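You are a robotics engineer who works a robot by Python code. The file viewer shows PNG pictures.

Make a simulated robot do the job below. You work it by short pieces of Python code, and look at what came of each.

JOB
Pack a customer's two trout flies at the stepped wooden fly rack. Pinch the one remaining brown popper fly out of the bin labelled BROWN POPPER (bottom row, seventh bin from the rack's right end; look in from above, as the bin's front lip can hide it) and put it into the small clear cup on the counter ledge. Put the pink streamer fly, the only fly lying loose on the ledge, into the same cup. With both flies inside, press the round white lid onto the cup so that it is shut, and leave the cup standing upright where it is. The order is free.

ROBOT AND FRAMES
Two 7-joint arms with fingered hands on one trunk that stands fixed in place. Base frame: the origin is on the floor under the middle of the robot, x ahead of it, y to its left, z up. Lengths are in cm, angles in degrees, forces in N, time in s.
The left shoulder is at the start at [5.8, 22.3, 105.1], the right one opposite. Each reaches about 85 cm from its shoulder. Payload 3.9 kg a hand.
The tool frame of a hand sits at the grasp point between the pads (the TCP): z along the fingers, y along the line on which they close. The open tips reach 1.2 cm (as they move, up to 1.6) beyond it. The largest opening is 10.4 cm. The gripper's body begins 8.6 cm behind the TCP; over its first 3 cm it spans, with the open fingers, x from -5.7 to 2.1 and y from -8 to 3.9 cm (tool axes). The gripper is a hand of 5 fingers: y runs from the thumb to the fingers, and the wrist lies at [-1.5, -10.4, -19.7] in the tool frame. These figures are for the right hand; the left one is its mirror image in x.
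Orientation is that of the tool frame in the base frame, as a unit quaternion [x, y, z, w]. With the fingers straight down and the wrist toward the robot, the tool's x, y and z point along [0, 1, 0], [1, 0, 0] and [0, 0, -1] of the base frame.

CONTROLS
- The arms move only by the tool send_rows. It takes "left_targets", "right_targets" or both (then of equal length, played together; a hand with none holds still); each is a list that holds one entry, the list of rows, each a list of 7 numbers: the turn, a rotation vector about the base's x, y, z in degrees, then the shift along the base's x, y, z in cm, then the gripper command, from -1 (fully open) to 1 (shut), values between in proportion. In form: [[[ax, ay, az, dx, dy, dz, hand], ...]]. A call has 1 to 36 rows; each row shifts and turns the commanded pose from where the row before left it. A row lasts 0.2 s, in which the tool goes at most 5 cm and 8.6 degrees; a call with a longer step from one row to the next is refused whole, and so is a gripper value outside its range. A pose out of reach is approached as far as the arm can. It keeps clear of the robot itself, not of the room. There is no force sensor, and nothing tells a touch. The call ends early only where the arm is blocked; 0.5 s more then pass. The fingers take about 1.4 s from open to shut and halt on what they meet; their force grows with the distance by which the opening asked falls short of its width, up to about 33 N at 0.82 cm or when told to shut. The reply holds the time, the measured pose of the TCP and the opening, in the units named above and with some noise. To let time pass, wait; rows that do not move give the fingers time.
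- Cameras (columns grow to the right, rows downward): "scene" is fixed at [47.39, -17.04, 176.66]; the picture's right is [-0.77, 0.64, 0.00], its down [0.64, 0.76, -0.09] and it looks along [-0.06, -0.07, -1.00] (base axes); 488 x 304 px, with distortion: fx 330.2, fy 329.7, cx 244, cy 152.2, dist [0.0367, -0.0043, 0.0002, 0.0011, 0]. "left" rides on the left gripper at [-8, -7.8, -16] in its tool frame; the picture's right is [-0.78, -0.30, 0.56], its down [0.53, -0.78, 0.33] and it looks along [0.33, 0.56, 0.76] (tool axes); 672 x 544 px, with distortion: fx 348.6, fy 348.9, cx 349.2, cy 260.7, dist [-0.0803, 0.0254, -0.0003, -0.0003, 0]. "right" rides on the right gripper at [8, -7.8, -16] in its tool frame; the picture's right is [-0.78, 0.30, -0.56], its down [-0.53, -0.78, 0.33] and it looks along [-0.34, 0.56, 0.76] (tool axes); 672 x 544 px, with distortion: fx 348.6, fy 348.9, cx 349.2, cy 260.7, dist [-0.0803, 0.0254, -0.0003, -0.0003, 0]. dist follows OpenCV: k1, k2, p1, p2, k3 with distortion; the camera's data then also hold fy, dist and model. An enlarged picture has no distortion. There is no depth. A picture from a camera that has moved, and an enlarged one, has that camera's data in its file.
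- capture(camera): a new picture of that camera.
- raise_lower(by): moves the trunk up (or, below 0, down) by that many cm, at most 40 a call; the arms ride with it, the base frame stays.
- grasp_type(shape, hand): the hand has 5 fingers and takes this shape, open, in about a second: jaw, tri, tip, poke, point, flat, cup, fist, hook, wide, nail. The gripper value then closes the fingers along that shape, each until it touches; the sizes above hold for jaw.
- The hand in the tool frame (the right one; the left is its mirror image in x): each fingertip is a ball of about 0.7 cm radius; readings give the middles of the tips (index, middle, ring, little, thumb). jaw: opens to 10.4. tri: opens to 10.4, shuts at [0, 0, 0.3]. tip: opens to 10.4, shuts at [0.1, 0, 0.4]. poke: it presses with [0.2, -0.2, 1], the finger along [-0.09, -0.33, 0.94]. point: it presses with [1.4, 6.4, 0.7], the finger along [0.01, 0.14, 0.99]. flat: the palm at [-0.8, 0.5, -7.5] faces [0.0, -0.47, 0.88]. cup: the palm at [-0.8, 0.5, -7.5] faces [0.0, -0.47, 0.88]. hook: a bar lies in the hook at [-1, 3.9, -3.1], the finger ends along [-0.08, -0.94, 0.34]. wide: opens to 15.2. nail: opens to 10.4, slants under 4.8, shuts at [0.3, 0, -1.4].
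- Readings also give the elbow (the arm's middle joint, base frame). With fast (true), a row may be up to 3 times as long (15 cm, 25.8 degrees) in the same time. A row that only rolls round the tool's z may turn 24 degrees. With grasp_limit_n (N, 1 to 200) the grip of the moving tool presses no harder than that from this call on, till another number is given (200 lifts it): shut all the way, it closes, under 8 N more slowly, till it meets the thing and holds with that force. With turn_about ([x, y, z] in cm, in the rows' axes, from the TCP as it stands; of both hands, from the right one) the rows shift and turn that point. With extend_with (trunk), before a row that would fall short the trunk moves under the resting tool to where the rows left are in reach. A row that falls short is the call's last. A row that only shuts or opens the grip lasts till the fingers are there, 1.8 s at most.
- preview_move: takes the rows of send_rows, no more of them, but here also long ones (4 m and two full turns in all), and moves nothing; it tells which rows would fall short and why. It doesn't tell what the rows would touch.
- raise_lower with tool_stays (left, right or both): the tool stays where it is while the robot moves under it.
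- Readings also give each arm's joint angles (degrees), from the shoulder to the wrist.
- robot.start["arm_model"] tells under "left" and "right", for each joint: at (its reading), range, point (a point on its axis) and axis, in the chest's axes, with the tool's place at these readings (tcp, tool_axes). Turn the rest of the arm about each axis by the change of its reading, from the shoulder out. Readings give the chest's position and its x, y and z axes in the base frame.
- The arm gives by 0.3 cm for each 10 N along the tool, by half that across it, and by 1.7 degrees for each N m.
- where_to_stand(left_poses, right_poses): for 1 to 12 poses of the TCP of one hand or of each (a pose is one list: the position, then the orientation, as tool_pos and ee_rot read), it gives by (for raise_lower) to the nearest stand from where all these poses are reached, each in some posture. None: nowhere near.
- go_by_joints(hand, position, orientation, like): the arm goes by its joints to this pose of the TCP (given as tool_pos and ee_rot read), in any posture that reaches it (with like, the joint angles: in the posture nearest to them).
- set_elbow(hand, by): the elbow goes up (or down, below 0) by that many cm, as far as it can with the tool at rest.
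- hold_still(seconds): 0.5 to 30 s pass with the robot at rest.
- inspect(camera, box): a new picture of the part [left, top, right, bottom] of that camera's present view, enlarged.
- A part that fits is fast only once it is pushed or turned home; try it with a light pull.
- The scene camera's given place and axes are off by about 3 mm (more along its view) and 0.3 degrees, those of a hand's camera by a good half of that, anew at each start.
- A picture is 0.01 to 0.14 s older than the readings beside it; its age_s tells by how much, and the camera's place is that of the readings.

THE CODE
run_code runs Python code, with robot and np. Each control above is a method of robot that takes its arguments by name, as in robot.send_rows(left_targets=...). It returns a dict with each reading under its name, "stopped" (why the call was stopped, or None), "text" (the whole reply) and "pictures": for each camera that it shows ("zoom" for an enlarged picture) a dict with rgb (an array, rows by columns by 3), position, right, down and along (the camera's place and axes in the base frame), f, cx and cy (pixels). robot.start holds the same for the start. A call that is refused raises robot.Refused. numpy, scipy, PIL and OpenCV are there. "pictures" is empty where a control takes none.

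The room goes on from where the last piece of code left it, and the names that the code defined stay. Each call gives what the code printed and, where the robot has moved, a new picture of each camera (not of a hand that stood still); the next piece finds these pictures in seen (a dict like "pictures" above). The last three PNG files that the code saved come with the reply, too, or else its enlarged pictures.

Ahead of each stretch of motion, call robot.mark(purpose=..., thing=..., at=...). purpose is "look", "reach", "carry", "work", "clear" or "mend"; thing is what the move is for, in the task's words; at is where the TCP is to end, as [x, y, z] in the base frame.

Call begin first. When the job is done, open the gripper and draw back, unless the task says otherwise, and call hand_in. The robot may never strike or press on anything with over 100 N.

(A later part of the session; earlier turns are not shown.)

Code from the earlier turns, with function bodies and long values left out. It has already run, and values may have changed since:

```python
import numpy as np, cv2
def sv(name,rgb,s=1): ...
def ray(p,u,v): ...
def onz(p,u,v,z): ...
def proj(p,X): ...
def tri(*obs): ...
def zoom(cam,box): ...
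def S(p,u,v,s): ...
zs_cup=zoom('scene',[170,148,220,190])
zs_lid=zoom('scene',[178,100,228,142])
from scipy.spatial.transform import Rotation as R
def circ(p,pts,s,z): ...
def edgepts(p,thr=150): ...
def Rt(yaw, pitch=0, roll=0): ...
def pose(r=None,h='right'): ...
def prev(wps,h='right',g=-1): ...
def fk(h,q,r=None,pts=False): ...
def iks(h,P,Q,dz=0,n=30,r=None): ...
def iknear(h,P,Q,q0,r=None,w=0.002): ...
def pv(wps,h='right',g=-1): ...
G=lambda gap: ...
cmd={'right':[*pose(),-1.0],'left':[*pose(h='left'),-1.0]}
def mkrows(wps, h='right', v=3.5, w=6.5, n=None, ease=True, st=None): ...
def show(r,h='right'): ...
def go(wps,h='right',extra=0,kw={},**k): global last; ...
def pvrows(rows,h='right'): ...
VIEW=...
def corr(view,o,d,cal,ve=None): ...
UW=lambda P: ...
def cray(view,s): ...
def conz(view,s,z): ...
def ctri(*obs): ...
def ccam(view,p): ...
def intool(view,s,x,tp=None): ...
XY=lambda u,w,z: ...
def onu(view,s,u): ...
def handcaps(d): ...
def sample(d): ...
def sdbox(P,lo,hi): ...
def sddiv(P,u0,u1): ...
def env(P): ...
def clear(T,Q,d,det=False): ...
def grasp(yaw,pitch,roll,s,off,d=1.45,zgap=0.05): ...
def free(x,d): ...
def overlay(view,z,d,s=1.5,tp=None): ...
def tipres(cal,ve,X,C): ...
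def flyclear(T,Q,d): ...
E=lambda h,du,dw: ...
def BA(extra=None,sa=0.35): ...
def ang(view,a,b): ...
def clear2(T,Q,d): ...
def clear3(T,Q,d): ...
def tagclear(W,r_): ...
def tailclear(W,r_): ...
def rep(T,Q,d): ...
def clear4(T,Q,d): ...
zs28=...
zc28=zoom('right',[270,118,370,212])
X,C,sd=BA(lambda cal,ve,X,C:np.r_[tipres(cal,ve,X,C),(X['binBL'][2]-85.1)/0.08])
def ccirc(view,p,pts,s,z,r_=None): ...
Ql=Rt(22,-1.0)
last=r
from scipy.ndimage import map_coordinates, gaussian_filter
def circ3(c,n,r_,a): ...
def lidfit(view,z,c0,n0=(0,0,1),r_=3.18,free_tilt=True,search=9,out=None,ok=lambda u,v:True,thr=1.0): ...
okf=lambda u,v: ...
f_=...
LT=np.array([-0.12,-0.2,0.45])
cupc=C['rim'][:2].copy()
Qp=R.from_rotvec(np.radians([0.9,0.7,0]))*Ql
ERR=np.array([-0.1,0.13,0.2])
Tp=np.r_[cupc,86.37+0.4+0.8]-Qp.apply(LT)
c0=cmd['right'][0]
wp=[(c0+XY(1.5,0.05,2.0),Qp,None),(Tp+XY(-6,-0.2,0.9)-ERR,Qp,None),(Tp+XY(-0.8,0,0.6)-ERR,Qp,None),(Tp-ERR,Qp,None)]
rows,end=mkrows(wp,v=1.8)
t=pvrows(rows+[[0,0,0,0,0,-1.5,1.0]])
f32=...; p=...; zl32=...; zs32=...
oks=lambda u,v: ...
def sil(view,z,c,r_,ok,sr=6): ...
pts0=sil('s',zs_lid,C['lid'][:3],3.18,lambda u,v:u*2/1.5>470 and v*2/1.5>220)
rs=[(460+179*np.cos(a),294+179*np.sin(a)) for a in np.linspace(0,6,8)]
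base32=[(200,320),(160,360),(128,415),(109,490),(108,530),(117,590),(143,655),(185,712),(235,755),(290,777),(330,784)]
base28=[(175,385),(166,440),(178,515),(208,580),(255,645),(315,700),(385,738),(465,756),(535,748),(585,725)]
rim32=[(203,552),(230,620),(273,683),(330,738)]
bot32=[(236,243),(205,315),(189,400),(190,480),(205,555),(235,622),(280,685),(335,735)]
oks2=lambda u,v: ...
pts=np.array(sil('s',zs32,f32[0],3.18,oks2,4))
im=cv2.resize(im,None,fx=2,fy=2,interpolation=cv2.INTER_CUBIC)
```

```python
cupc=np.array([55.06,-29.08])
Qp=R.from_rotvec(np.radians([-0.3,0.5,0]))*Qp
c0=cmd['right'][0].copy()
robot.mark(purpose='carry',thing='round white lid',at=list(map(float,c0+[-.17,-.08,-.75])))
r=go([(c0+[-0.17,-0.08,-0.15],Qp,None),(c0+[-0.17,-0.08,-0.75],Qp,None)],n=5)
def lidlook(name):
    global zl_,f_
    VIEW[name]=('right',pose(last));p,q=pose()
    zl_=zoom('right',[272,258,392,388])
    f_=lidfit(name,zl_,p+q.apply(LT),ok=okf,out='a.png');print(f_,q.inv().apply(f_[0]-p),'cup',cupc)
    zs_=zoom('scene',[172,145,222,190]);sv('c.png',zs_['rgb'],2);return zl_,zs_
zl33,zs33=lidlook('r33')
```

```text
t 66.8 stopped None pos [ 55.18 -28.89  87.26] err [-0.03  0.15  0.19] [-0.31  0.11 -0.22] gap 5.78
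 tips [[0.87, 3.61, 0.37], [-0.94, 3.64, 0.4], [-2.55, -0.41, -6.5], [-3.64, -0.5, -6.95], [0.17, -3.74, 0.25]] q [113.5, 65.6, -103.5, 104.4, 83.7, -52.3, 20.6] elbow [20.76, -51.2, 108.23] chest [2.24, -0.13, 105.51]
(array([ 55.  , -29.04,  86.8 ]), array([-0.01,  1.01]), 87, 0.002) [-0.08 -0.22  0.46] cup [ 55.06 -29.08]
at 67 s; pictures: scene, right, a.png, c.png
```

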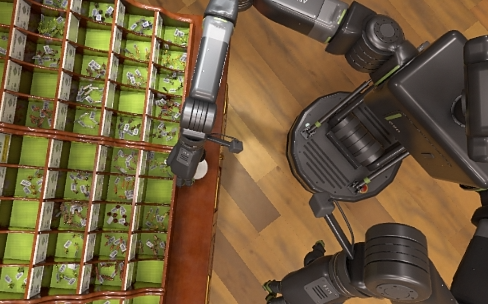

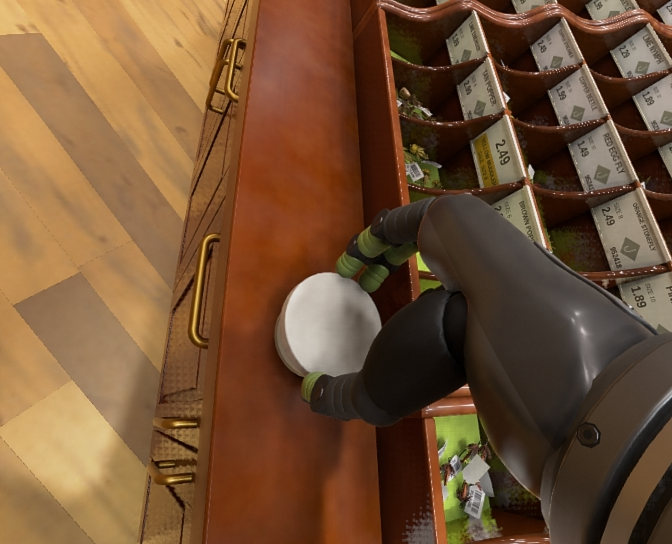

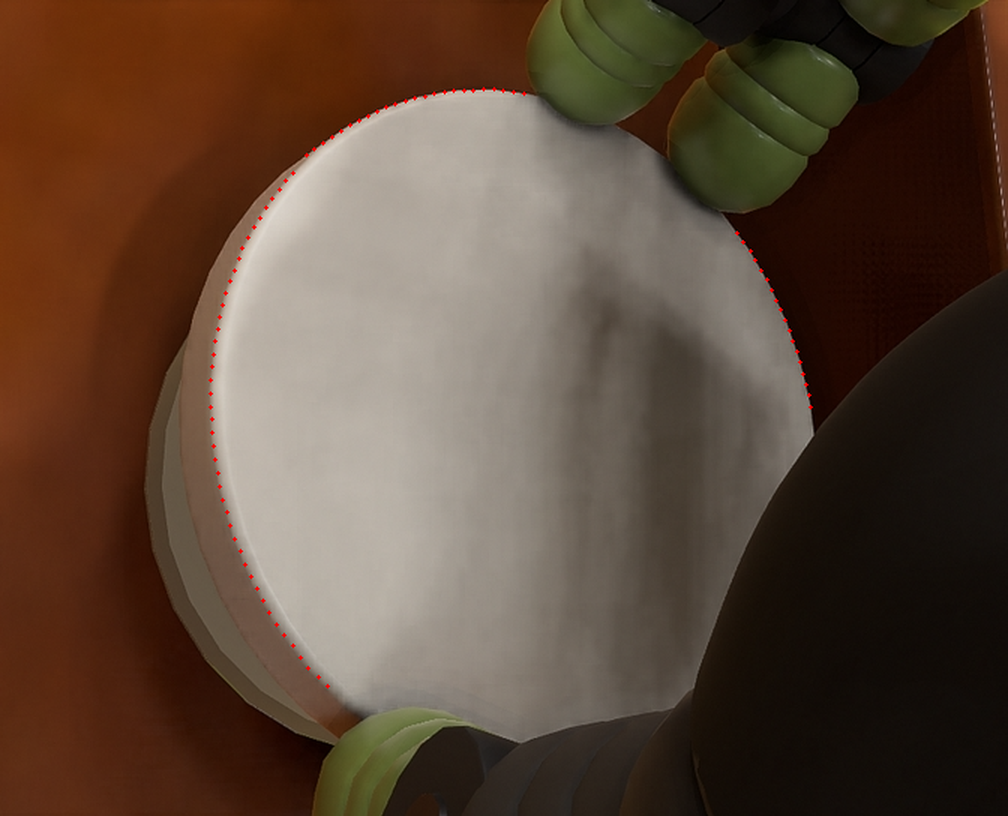

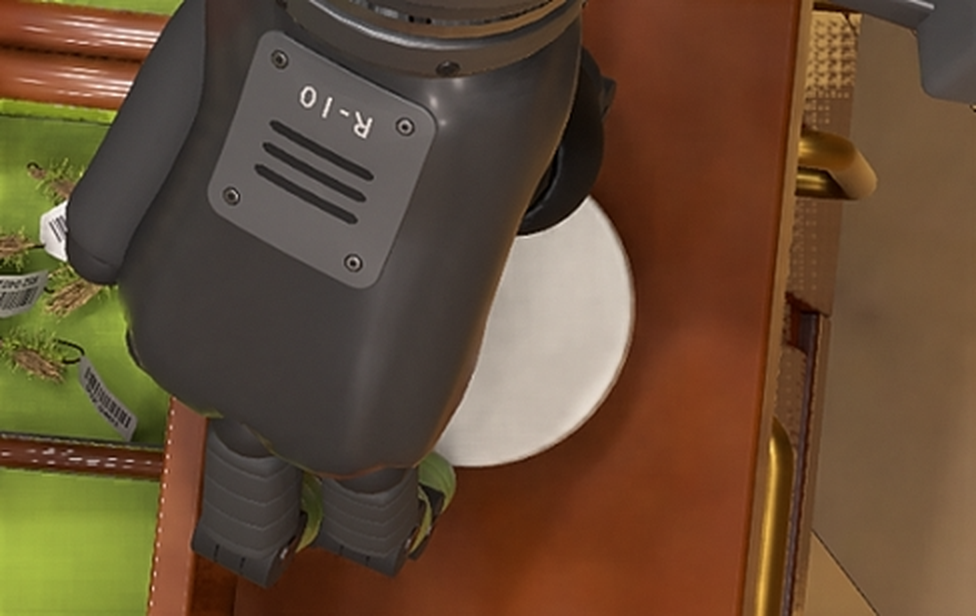

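```python
c0=cmd['right'][0].copy()
robot.mark(purpose='work',thing='round white lid',at=list(map(float,c0+[0.02,-0.03,-.6])))
r=go([(c0+[0.02,-0.03,-0.6],Qp,None)],n=4)
zl34,zs34=lidlook('r34')
```

```text
t 68.1 stopped None pos [ 55.09 -28.97  87.02] err [-0.14  0.1   0.55] [-0.15 -0.28 -0.23] gap 5.83
 tips [[0.87, 3.61, 0.37], [-0.94, 3.64, 0.4], [-2.55, -0.41, -6.5], [-3.64, -0.5, -6.95], [0.17, -3.74, 0.25]] q [113.0, 65.7, -103.5, 104.4, 83.2, -51.7, 20.7] elbow [20.51, -51.44, 108.21] chest [1.94, -0.21, 105.65]
(array([ 54.99, -29.14,  86.75]), array([-0.18, -0.24]), 55, 0.003) [-0.13 -0.16  0.27] cup [ 55.06 -29.08]
at 68 s; pictures: scene, right, a.png, c.png
```

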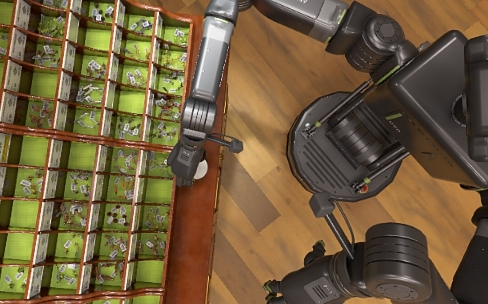

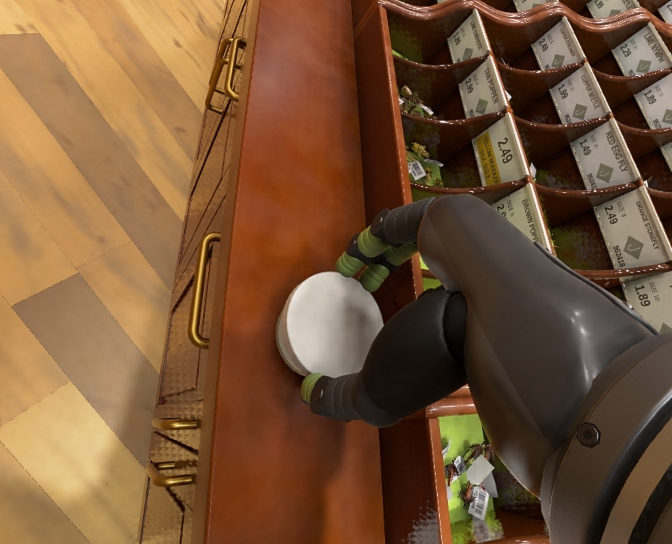

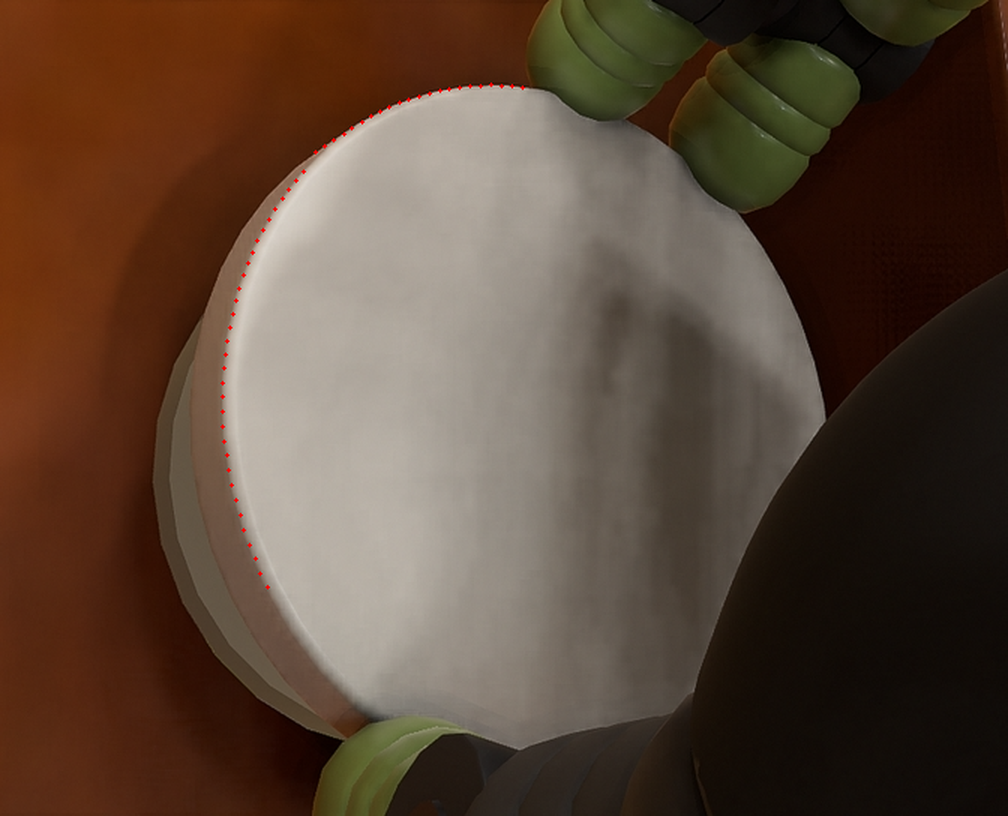

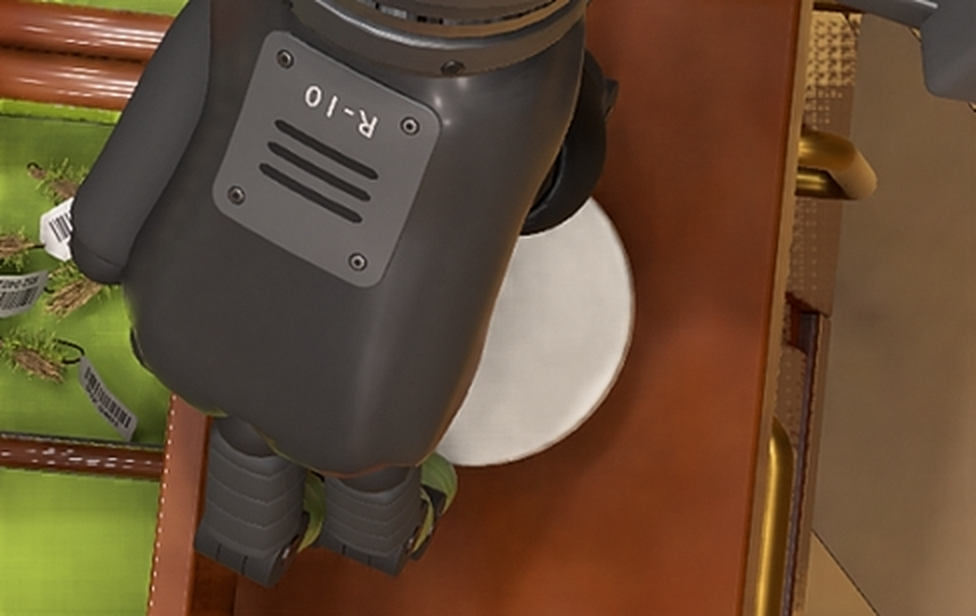

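```python
okf2=lambda u,v: v<690 and not(u>520 and v<235) and not(u>600 and v>405)
p,q=pose();f34=lidfit('r34',zl34,[55,-29.1,86.72],ok=okf2,search=7);print(f34)
c0=cmd['right'][0].copy()
Qp0=Qp
robot.mark(purpose='clear',thing='round white lid',at=list(map(float,c0+[0,0,2.6])))
rowsA=[[0,0,0,0,0,0.25,1.0],[0,0,0,0,0,0,G(7.6)]]
st=[c0+[0,0,.25],Qp,G(7.6)]
Qk=Rt(22)
Tk=np.r_[cupc,86.75]-Qk.apply([0.2,-0.2,1.0])
rowsB,end=mkrows([(c0+[0,0,1.6],Qp,G(7.8)),(Tk+[0,0,1.4]-ERR,Qk,G(7.8))],st=st,n=4)
r=robot.send_rows(right_targets=[rowsA+rowsB]);last=r;cmd['right']=end;show(r)
r=robot.grasp_type(shape='poke',hand='right');last=r;cmd['right'][2]=-1.0;show(r)
r35=r;VIEW['r35']=('right',pose(r35))
zl35=zoom('right',[245,255,385,395]);sv('a.png',zl35['rgb'],1.5)
zs35=zoom('scene',[172,145,222,190]);sv('c.png',zs35['rgb'],2)
```

```text
(array([ 54.97, -29.14,  86.81]), array([-0.34,  0.42]), 83, 0.003)
t 70.4 stopped None pos [ 55.14 -29.27  89.21] err [-0.28  0.05  0.26] [ 0.19  0.28 -0.24] gap 7.75
 tips [[0.9, 4.54, 0.42], [-0.98, 4.63, 0.44], [-2.51, -0.74, -5.56], [-3.65, -0.8, -6.25], [-0.01, -4.74, 0.3]] q [114.9, 65.4, -101.8, 103.6, 85.1, -55.1, 19.4] elbow [20.85, -51.28, 108.39] chest [2.18, -0.19, 105.69]
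t 72.0 stopped None pos [ 55.13 -29.28  89.2 ] err [-0.29  0.04  0.25] [ 0.19  0.28 -0.24] gap 0.01
 tips [[0.21, 0.54, 0.42], [-0.92, -0.22, -4.47], [-2.57, -0.72, -4.92], [-3.76, -0.79, -5.58], [1.07, 0.04, -3.8]] q [114.9, 65.4, -101.8, 103.7, 85.0, -55.1, 19.5] elbow [20.85, -51.28, 108.39] chest [2.18, -0.2, 105.69]
at 72 s; pictures: scene, right, a.png, c.png
```

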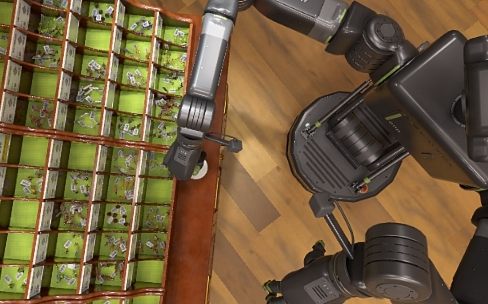

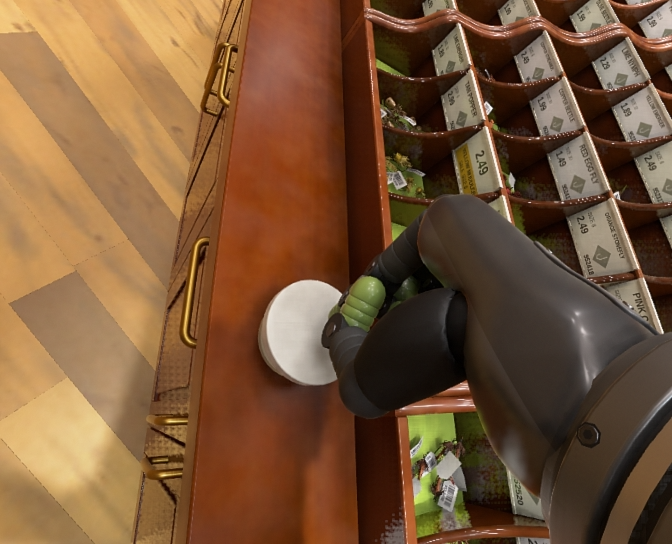

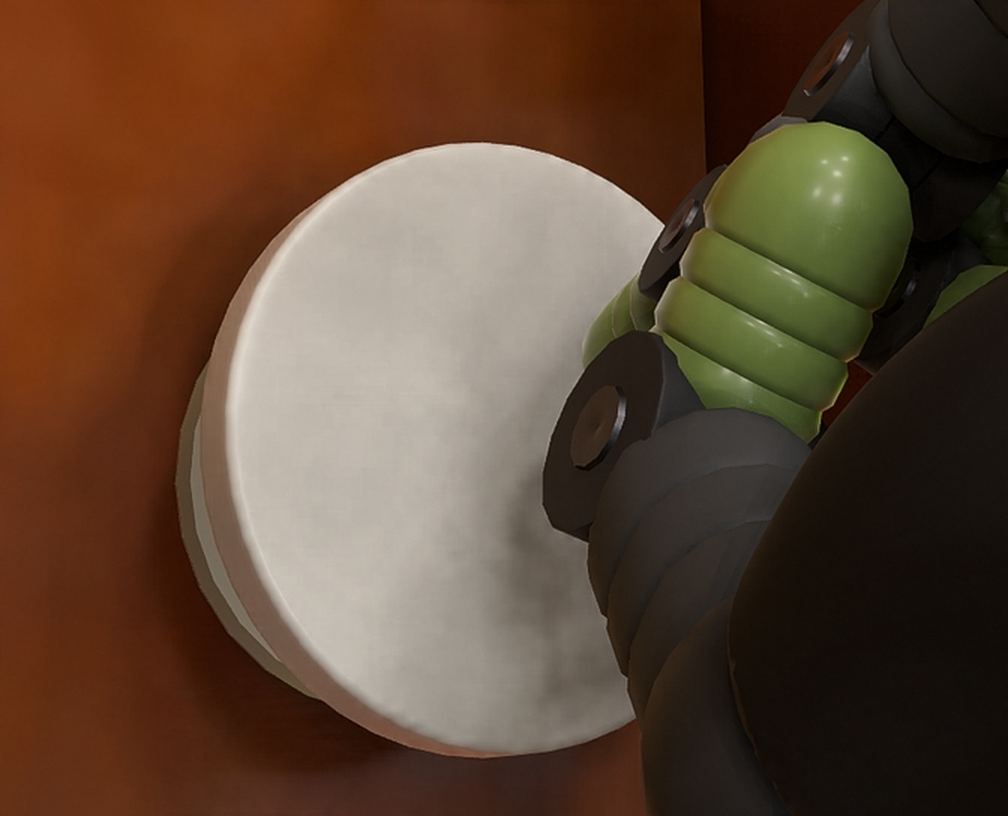

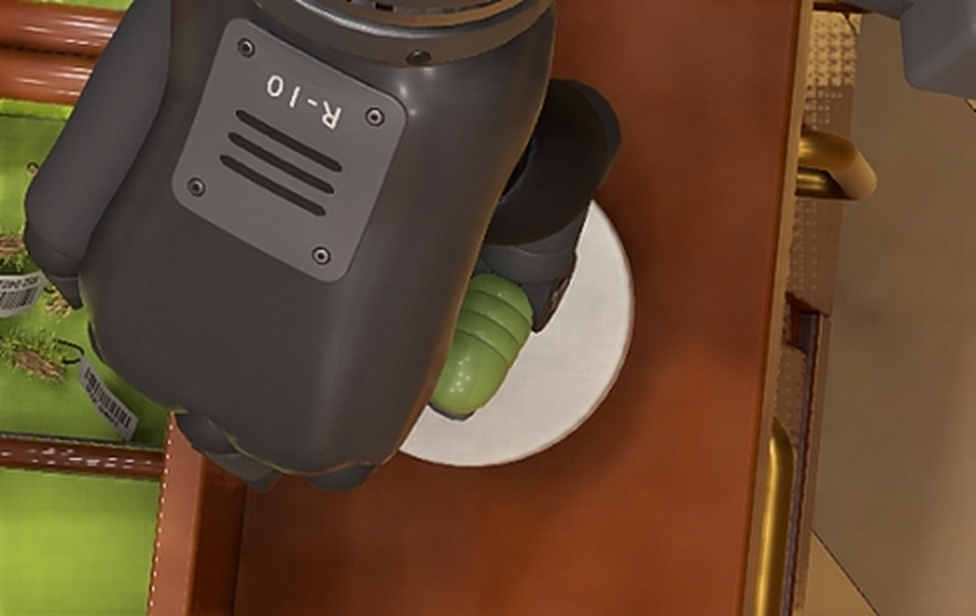

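```python
def conv(zfrom,zto,uv,s=1.5):
    uv=np.array(uv,float)/s;return ((uv-[zfrom['cx'],zfrom['cy']])/zfrom['f']*zto['f']+[zto['cx'],zto['cy']])*s
okp=lambda u,v: u<600
f35=lidfit('r35',zl35,[55,-29.1,86.75],ok=okp,search=7);print('before',f35,lidfit('r35',zl35,[55,-29.1,86.75],ok=okp,search=7,free_tilt=False))
lc=np.array([55.02,-29.1]);ERR=np.array([-0.2,0.07,0.23])
Tk=np.r_[lc,86.75]-Qk.apply([0.21,0.4,1.12])
robot.mark(purpose='work',thing='round white lid',at=list(map(float,Tk+[0,0,-.3])))
r=go([(Tk+[0,0,0.3]-ERR,Qk,None),(Tk+[0,0,-0.8]-ERR,Qk,None)],v=0.35,extra=2)
r36=r;VIEW['r36']=('right',pose(r36));p,q=pose();print('tip',p+q.apply(r['right_fingertips'][0]))
zl36=zoom('right',[245,255,385,395])
okp=lambda u,v: u<540
print('pressed',lidfit('r36',zl36,[55,-29.1,86.65],ok=okp,search=9,out='a.png'),lidfit('r36',zl36,[55,-29.1,86.65],ok=okp,search=9,free_tilt=False))
```

```text
before (array([ 54.9 , -29.02,  86.76]), array([0.14, 0.21]), 107, 0.002) (array([ 54.9 , -29.03,  86.74]), array([0., 0.]), 106, 0.002)
t 74.6 stopped None pos [ 54.95 -29.31  87.52] err [0.02 0.2  0.68] [ 0.29 -0.19 -0.14] gap 0.01
 tips [[0.23, -0.22, 0.17], [-0.93, -0.28, -4.74], [-2.51, -0.67, -5.54], [-3.7, -0.84, -6.11], [0.64, -0.44, -4.04]] q [112.8, 66.4, -102.2, 104.8, 83.0, -53.0, 20.3] elbow [20.43, -51.34, 108.04] chest [2.02, -0.15, 105.62]
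tip [ 54.66 -29.18  87.35]
pressed (array([ 54.97, -28.97,  86.64]), array([-0.09, -0.28]), 77, 0.003) (array([ 54.96, -28.97,  86.68]), array([-0., -0.]), 78, 0.003)
at 75 s; pictures: scene, right, a.png
```

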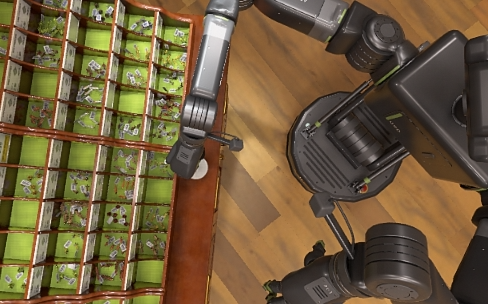

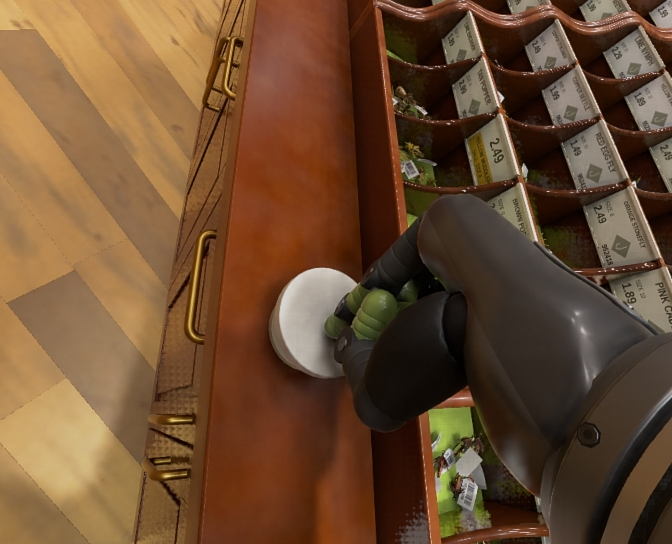

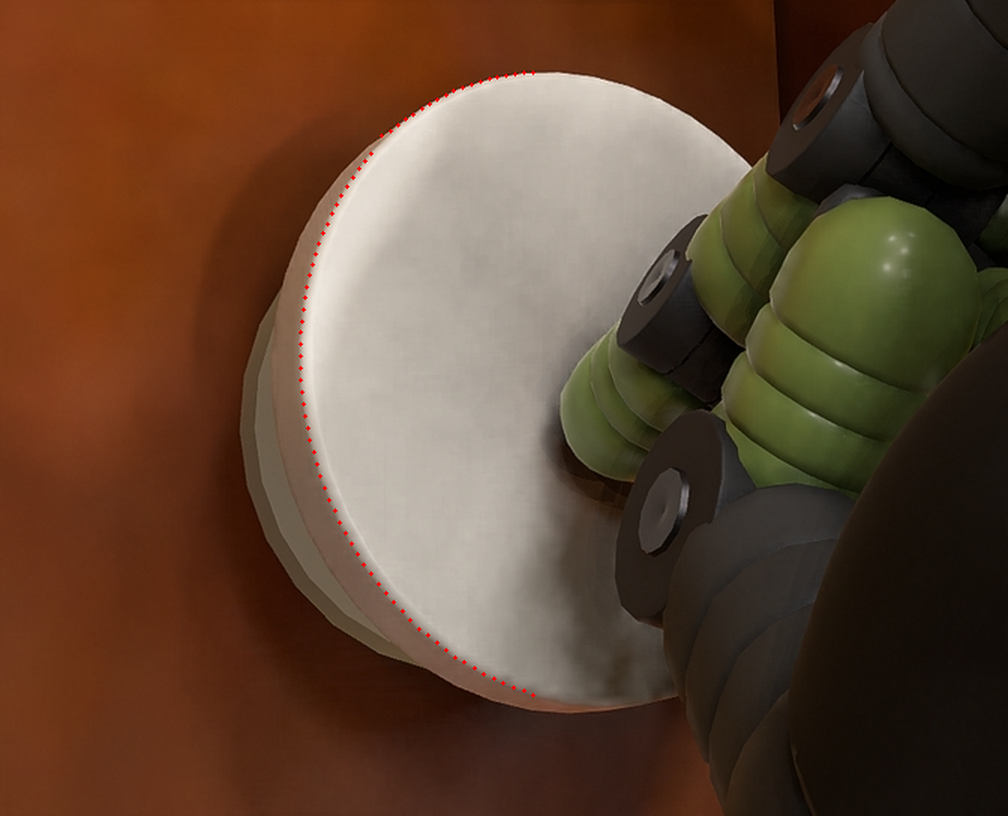

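```python
r=go([(cmd['right'][0]+[0.05,0.02,-0.6],Qk,None)],n=3,extra=2)
r37=r;VIEW['r37']=('right',pose(r37));p,q=pose();print('tip',p+q.apply(r['right_fingertips'][0]))
zl37=zoom('right',[245,255,385,395])
print('pressed',lidfit('r37',zl37,[55,-29.0,86.65],ok=okp,search=9,out='a.png'),lidfit('r37',zl37,[55,-29.0,86.65],ok=okp,search=9,free_tilt=False))
def basepts(view,z,c,amin=115,amax=215):
    cz=ccam(view,z);rgb=z['rgb'].astype(float);g=gaussian_filter(rgb[...,1]/(rgb[...,0]+1),0.8)
    a=np.radians(np.arange(0,360,2.));P=circ3([c[0],c[1],83.6],[0,0,1],2.6,a);uv=proj(cz,P);nr=uv-uv.mean(0);nr/=np.linalg.norm(nr,axis=1)[:,None]
    lo=proj(cz,circ3([c[0],c[1],85.9],[0,0,1],3.25,a)).astype(np.float32);s=np.arange(-8,10,.2);pts=[]
    for i in range(len(a)):
        if cv2.pointPolygonTest(lo,tuple(map(float,uv[i])),True)>-4: continue
        L=uv[i]+np.outer(s,nr[i]);v=map_coordinates(g,[L[:,1],L[:,0]],order=1);dv=-np.gradient(v);pts.append(L[dv.argmax()])
    return pts
for v,z_,ok_ in (('r33',zl33,okf),('r34',zl34,okf2),('r35',zl35,lambda u,v:u<600),('r36',zl36,okp),('r37',zl37,okp)):
    bp=basepts(v,z_,[55.02,-29.08]);b=ccirc(v,z_,bp,1,83.6,2.6)
    f_=lidfit(v,z_,[54.97,-29.05,86.72],ok=ok_,search=9,free_tilt=False)
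    o=ccam(v,z_)['position'];dirh=(f_[0]-o)[:2];dist=np.linalg.norm(dirh);dirh/=dist
    off=f_[0][:2]-b[0][:2];zc=f_[0][2]+(off@dirh)*(o[2]-f_[0][2])/dist
    print(v,len(bp),b,f_[0],'offset',off,'top z if concentric',round(zc,3))
```

```text
t 75.7 stopped None pos [ 54.95 -29.33  87.55] err [-0.03  0.16  1.31] [ 0.41 -0.83 -0.14] gap 0.01
 tips [[0.26, -0.37, 0.14], [-0.93, -0.28, -4.74], [-2.51, -0.67, -5.54], [-3.7, -0.84, -6.11], [0.64, -0.44, -4.04]] q [112.4, 66.4, -102.0, 104.7, 82.6, -52.3, 20.3] elbow [20.42, -51.68, 107.97] chest [1.89, -0.13, 105.54]
tip [ 54.51 -29.23  87.4 ]
pressed (array([ 55.04, -29.02,  86.55]), array([ 0.02, -0.56]), 78, 0.002) (array([ 55.01, -29.02,  86.62]), array([-0., -0.]), 78, 0.003)
r33 48 (array([ 55.03, -29.16,   3.  ]), 0.005) [ 54.96 -29.04  86.87] offset [-0.08  0.12] top z if concentric 86.694
r34 49 (array([ 55.06, -29.19,   3.  ]), 0.006) [ 54.91 -29.13  86.9 ] offset [-0.14  0.06] top z if concentric 86.673
r35 39 (array([ 54.95, -29.05,   3.  ]), 0.006) [ 54.9  -29.03  86.74] offset [-0.05  0.03] top z if concentric 86.65
r36 48 (array([ 55.  , -29.01,   3.  ]), 0.006) [ 54.96 -28.97  86.68] offset [-0.04  0.04] top z if concentric 86.599
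r37 49 (array([ 55.02, -29.03,   3.  ]), 0.006) [ 55.01 -29.02  86.62] offset [-0.01  0.01] top z if concentric 86.604
at 76 s; pictures: scene, a.png
```

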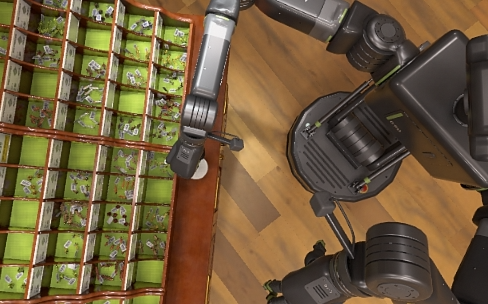

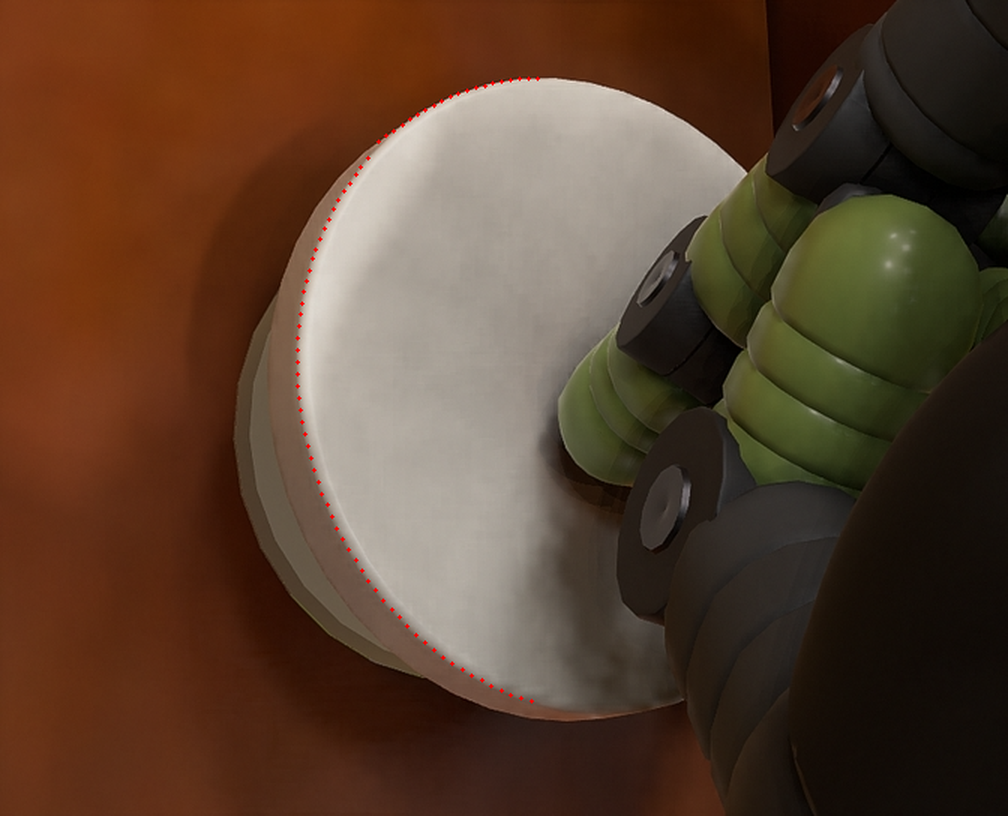

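```python
T=cmd['right'][0]+[0,0,2.75]
robot.mark(purpose='clear',thing='round white lid',at=list(map(float,T)))
r=go([(T,Qk,None)],v=0.8)
r38=r;VIEW['r38']=('right',pose(r38))
zl38=zoom('right',[245,255,385,395])
for v,z_,ok_ in (('r35',zl35,lambda u,v:u<600),('r38',zl38,lambda u,v:u<600)):
    bp=basepts(v,z_,[55.02,-29.08]);b=ccirc(v,z_,bp,1,83.6,2.6)
    f_=lidfit(v,z_,[54.97,-29.05,86.65],ok=ok_,search=9,free_tilt=False,out='a.png')
    o=ccam(v,z_)['position'];dirh=(f_[0]-o)[:2];dist=np.linalg.norm(dirh);dirh/=dist
    off=f_[0][:2]-b[0][:2];zc=f_[0][2]+(off@dirh)*(o[2]-f_[0][2])/dist
    print(v,len(bp),b,f_[0],'offset',off,'top z if concentric',round(zc,3),lidfit(v,z_,[54.97,-29.05,86.65],ok=ok_,search=9)[:2])
zl39=zoom('left',[630,165,672,240]);sv('b.png',zl39['rgb'],1.5)
```

```text
t 77.0 stopped None pos [ 54.77 -29.45  89.1 ] err [-0.21  0.04  0.11] [ 0.16  0.03 -0.14] gap 0.01
 tips [[0.23, 0.15, 0.28], [-0.93, -0.28, -4.74], [-2.51, -0.67, -5.54], [-3.7, -0.84, -6.11], [0.63, -0.32, -4.14]] q [114.4, 66.3, -101.9, 104.7, 84.5, -54.8, 19.7] elbow [20.59, -51.5, 108.7] chest [1.99, -0.09, 105.85]
r35 39 (array([ 54.95, -29.05,   3.  ]), 0.006) [ 54.9  -29.03  86.74] offset [-0.05  0.03] top z if concentric 86.651 (array([ 54.9 , -29.02,  86.76]), array([0.12, 0.22]))
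r38 42 (array([ 55.05, -28.94,   3.  ]), 0.083) [ 54.1  -28.92  88.64] offset [-0.95  0.02] top z if concentric 87.199 (array([ 55.37, -28.92,  86.22]), array([-11.7, -11.8]))
at 77 s; pictures: scene, right, a.png, b.png
```

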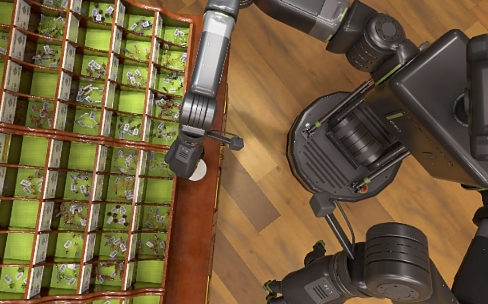

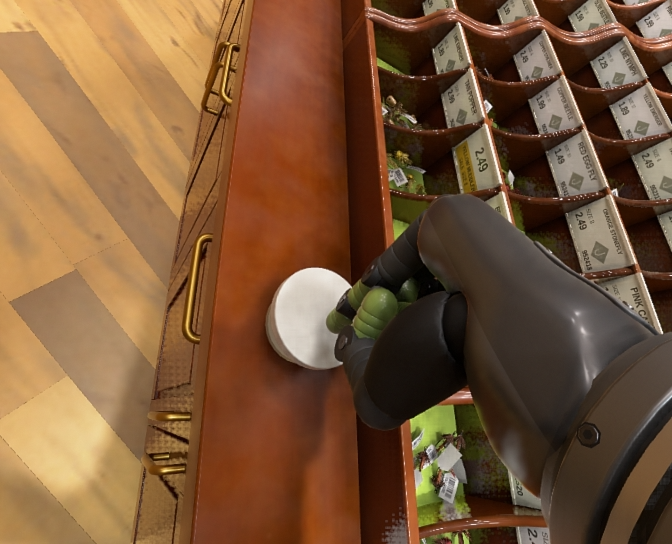

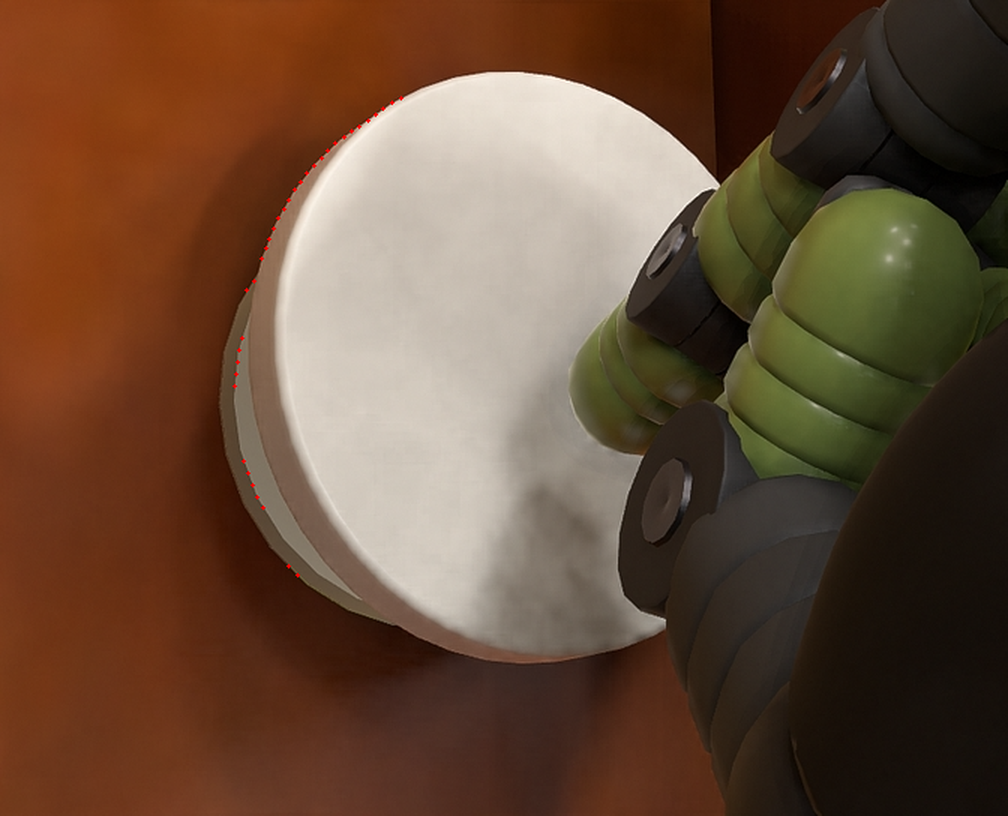

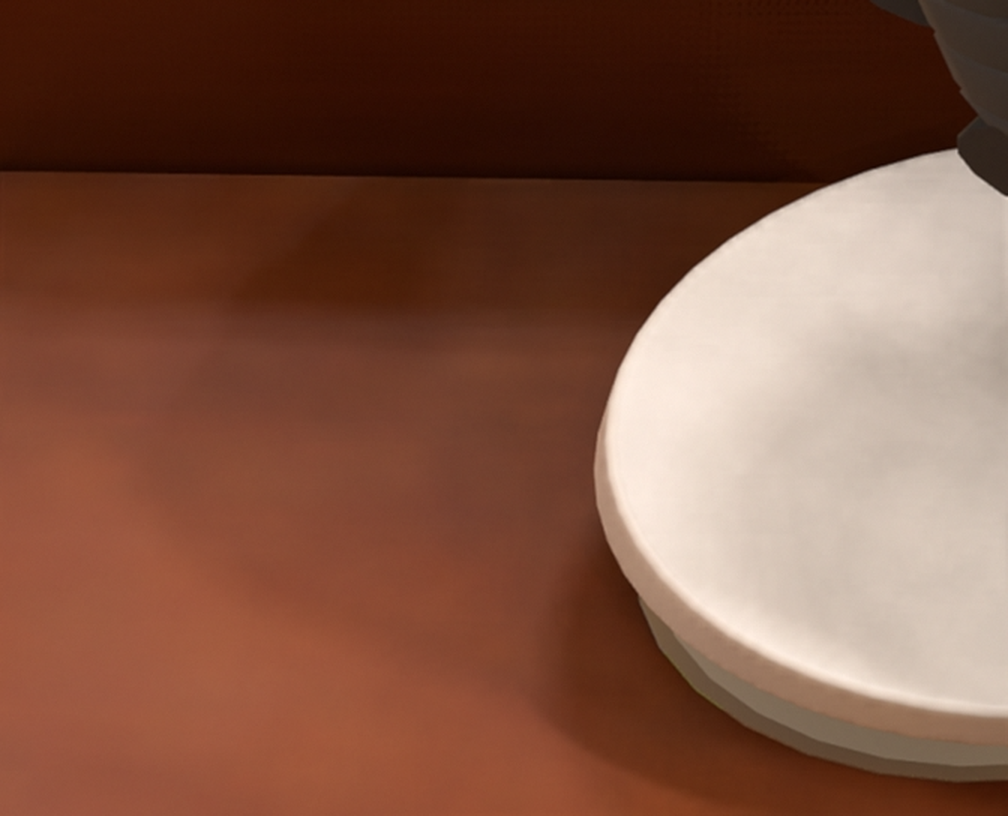

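```python
g0,_=ccirc('r38',zl38,[(505,71),(620,105),(715,180),(275,340),(330,160),(320,530),(430,630),(560,656)],1.5,86.6,3.18);print(g0)
v,z_='r38',zl38
bp=basepts(v,z_,g0[:2]);b=ccirc(v,z_,bp,1,83.6,2.6)
f_=lidfit(v,z_,[*g0[:2],86.62],ok=lambda u,v:u<600,search=7,free_tilt=False,out='a.png')
o=ccam(v,z_)['position'];dirh=(f_[0]-o)[:2];dist=np.linalg.norm(dirh);dirh/=dist
off=f_[0][:2]-b[0][:2];zc=f_[0][2]+(off@dirh)*(o[2]-f_[0][2])/dist
print(len(bp),b,f_[0],'offset',off,'top z if concentric',round(zc,3),lidfit(v,z_,[*g0[:2],86.62],ok=lambda u,v:u<600,search=7)[:2])
```

```text
[ 55.53 -29.04   3.  ]
46 (array([ 55.55, -29.06,   3.  ]), 0.006) [ 55.48 -29.02  86.81] offset [-0.07  0.03] top z if concentric 86.682 (array([ 55.46, -29.02,  86.86]), array([0.13, 0.38]))
at 77 s; pictures: a.png
```

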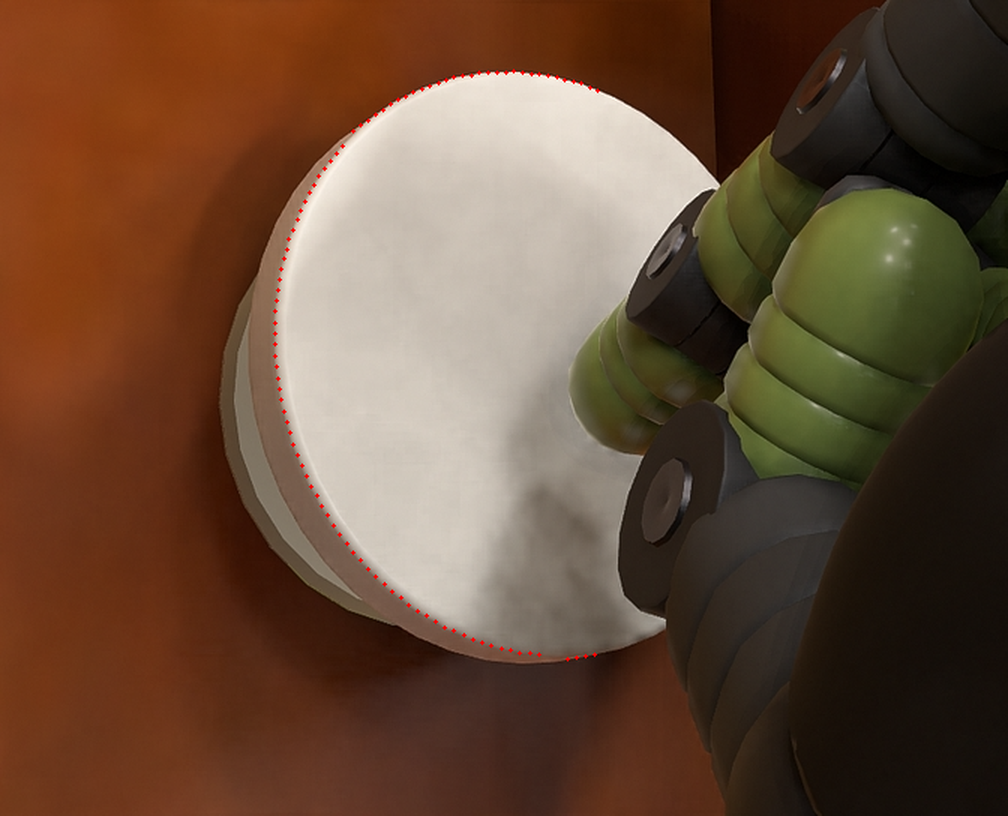

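```python
lc=np.array([55.5,-29.04]);ERR=np.array([-0.14,0.08,0.18])
Qp=Rt(22,-0.7);Tq=np.r_[lc,86.75]-Qp.apply([-0.08,-0.1,0]);Tq[2]=86.75
robot.mark(purpose='reach',thing='round white lid',at=list(map(float,Tq)))
r=robot.grasp_type(shape='tri',hand='right');last=r;cmd['right'][2]=-1.0
r=go([(Tq+[0,0,1.3]-ERR,Qp,G(7.8)),(Tq-ERR,Qp,G(7.1))],v=0.7)
p,q=pose()
dd=[np.linalg.norm((p+q.apply(r['right_fingertips'][i]))[:2]-lc) for i in (0,1,4)];print(dd,[(p+q.apply(r['right_fingertips'][i]))[2] for i in (0,1,4)])
r=robot.send_rows(right_targets=[[[0,0,0,0,0,0,1.0]]],grasp_limit_n=5);last=r;cmd['right'][2]=1.0;show(r)
r40=r;VIEW['r40']=('right',pose(r40));zl40=zoom('right',[262,258,392,388]);sv('a.png',zl40['rgb'],1.5)
zk40=zoom('left',[630,165,672,240]);sv('b.png',zk40['rgb'],1.5)
```

```text
t 79.7 stopped None pos [ 55.55 -28.92  86.73] err [-0.15  0.09  0.16] [-0.04 -0.05 -0.14] gap 6.9
 tips [[0.69, 4.21, 0.43], [-0.88, 4.11, 0.42], [-2.48, -0.72, -5.52], [-3.62, -0.84, -6.12], [0.09, -4.07, 0.25]] q [111.2, 65.1, -102.6, 104.0, 81.4, -51.2, 21.2] elbow [21.17, -51.07, 107.96] chest [2.0, -0.1, 105.85]
[np.float64(4.376723160949553), np.float64(4.279215288043904), np.float64(3.979580455196696)] [np.float64(86.35308944431935), np.float64(86.36342056093473), np.float64(86.42795480497387)]
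t 80.9 stopped None pos [ 55.55 -28.93  86.76] err [-0.15  0.08  0.19] [ 0.05 -0.12 -0.14] gap 6.0
 tips [[0.99, 3.66, 0.37], [-0.83, 3.64, 0.4], [-2.45, -0.71, -5.87], [-3.62, -0.81, -6.38], [0.0, -3.7, 0.32]] q [111.3, 65.2, -102.6, 104.0, 81.4, -51.2, 21.2] elbow [21.17, -51.07, 107.96] chest [2.0, -0.1, 105.85]
at 81 s; pictures: scene, right, a.png, b.png
```

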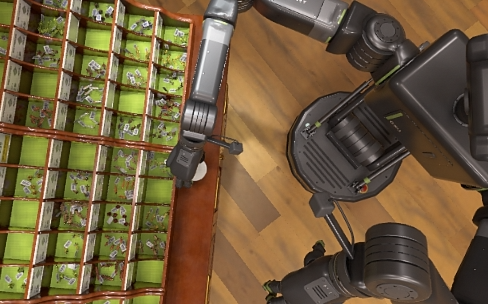

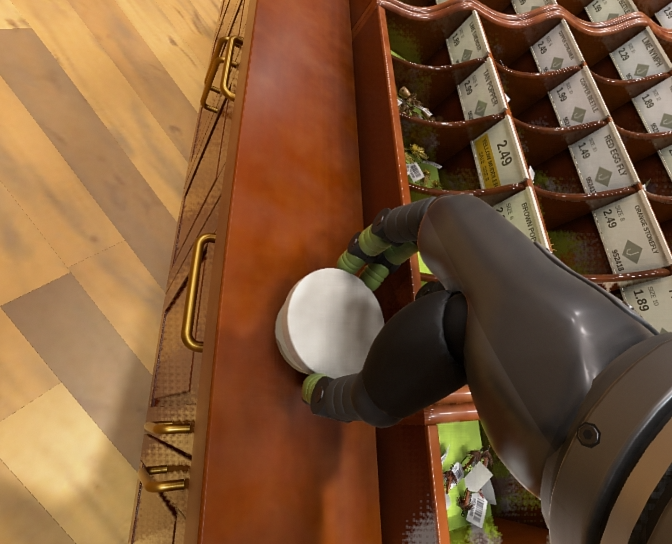

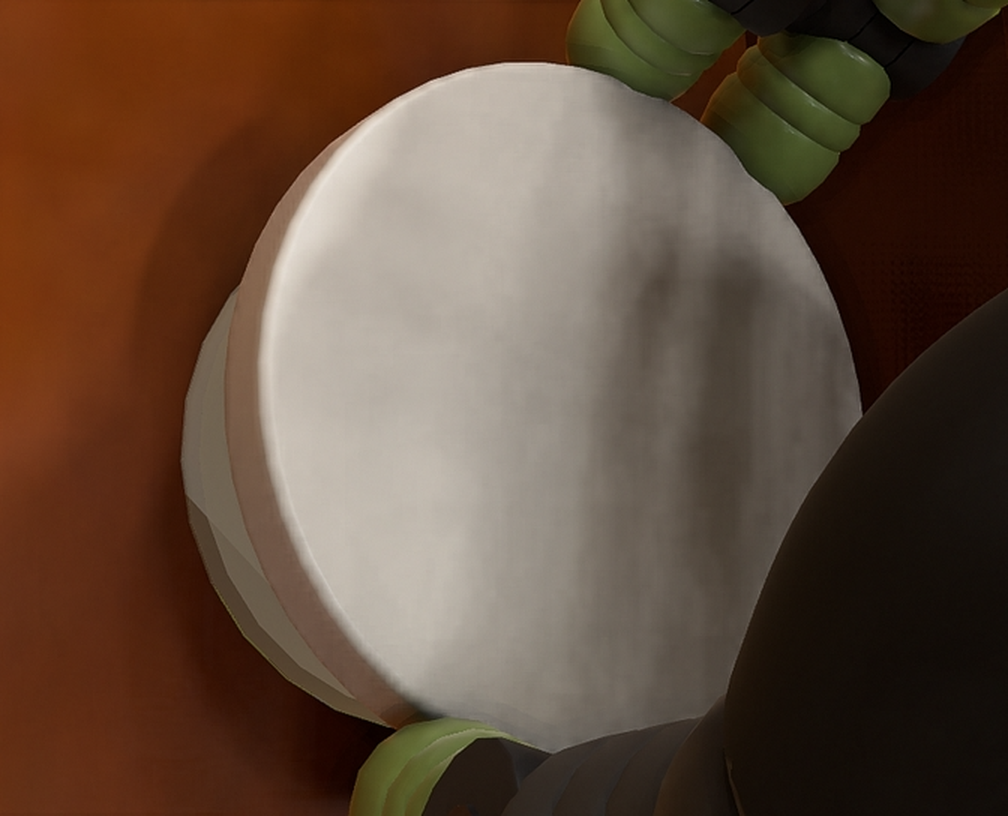

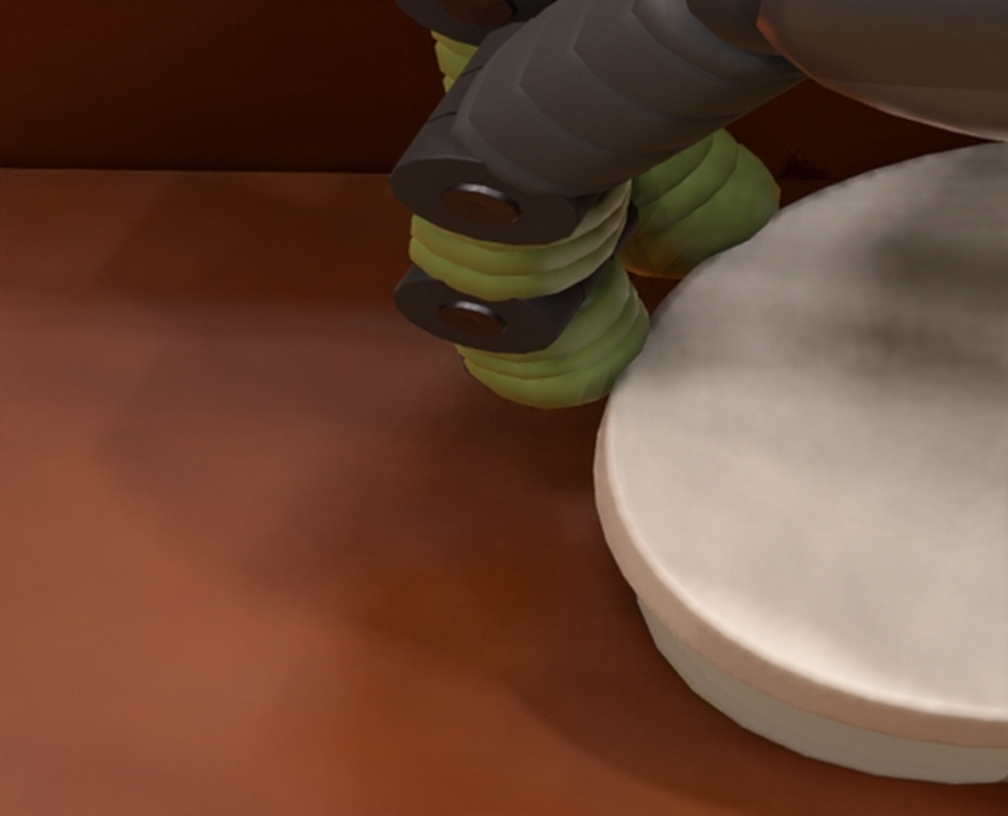

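```python
T=cmd['right'][0]+[0,0,0.55]
robot.mark(purpose='work',thing='round white lid',at=list(map(float,T)))
r=go([(T,Qp,None)],n=3)
r41=r;VIEW['r41']=('right',pose(r41));zl41=zoom('right',[262,258,392,388]);sv('a.png',zl41['rgb'],1.5)
zk41=zoom('left',[630,165,672,240]);sv('b.png',zk41['rgb'],1.5)
```

```text
t 81.8 stopped None pos [ 55.57 -28.99  87.25] err [-0.13  0.02  0.13] [ 0.05 -0.12 -0.14] gap 5.95
 tips [[0.96, 3.5, 0.38], [-0.98, 3.64, 0.43], [-2.47, -0.65, -6.35], [-3.7, -0.68, -6.82], [-0.08, -3.83, 0.32]] q [111.7, 65.2, -102.2, 104.0, 81.9, -51.9, 21.0] elbow [21.01, -51.1, 108.19] chest [2.0, -0.1, 105.85]
at 82 s; pictures: scene, right, a.png, b.png
```

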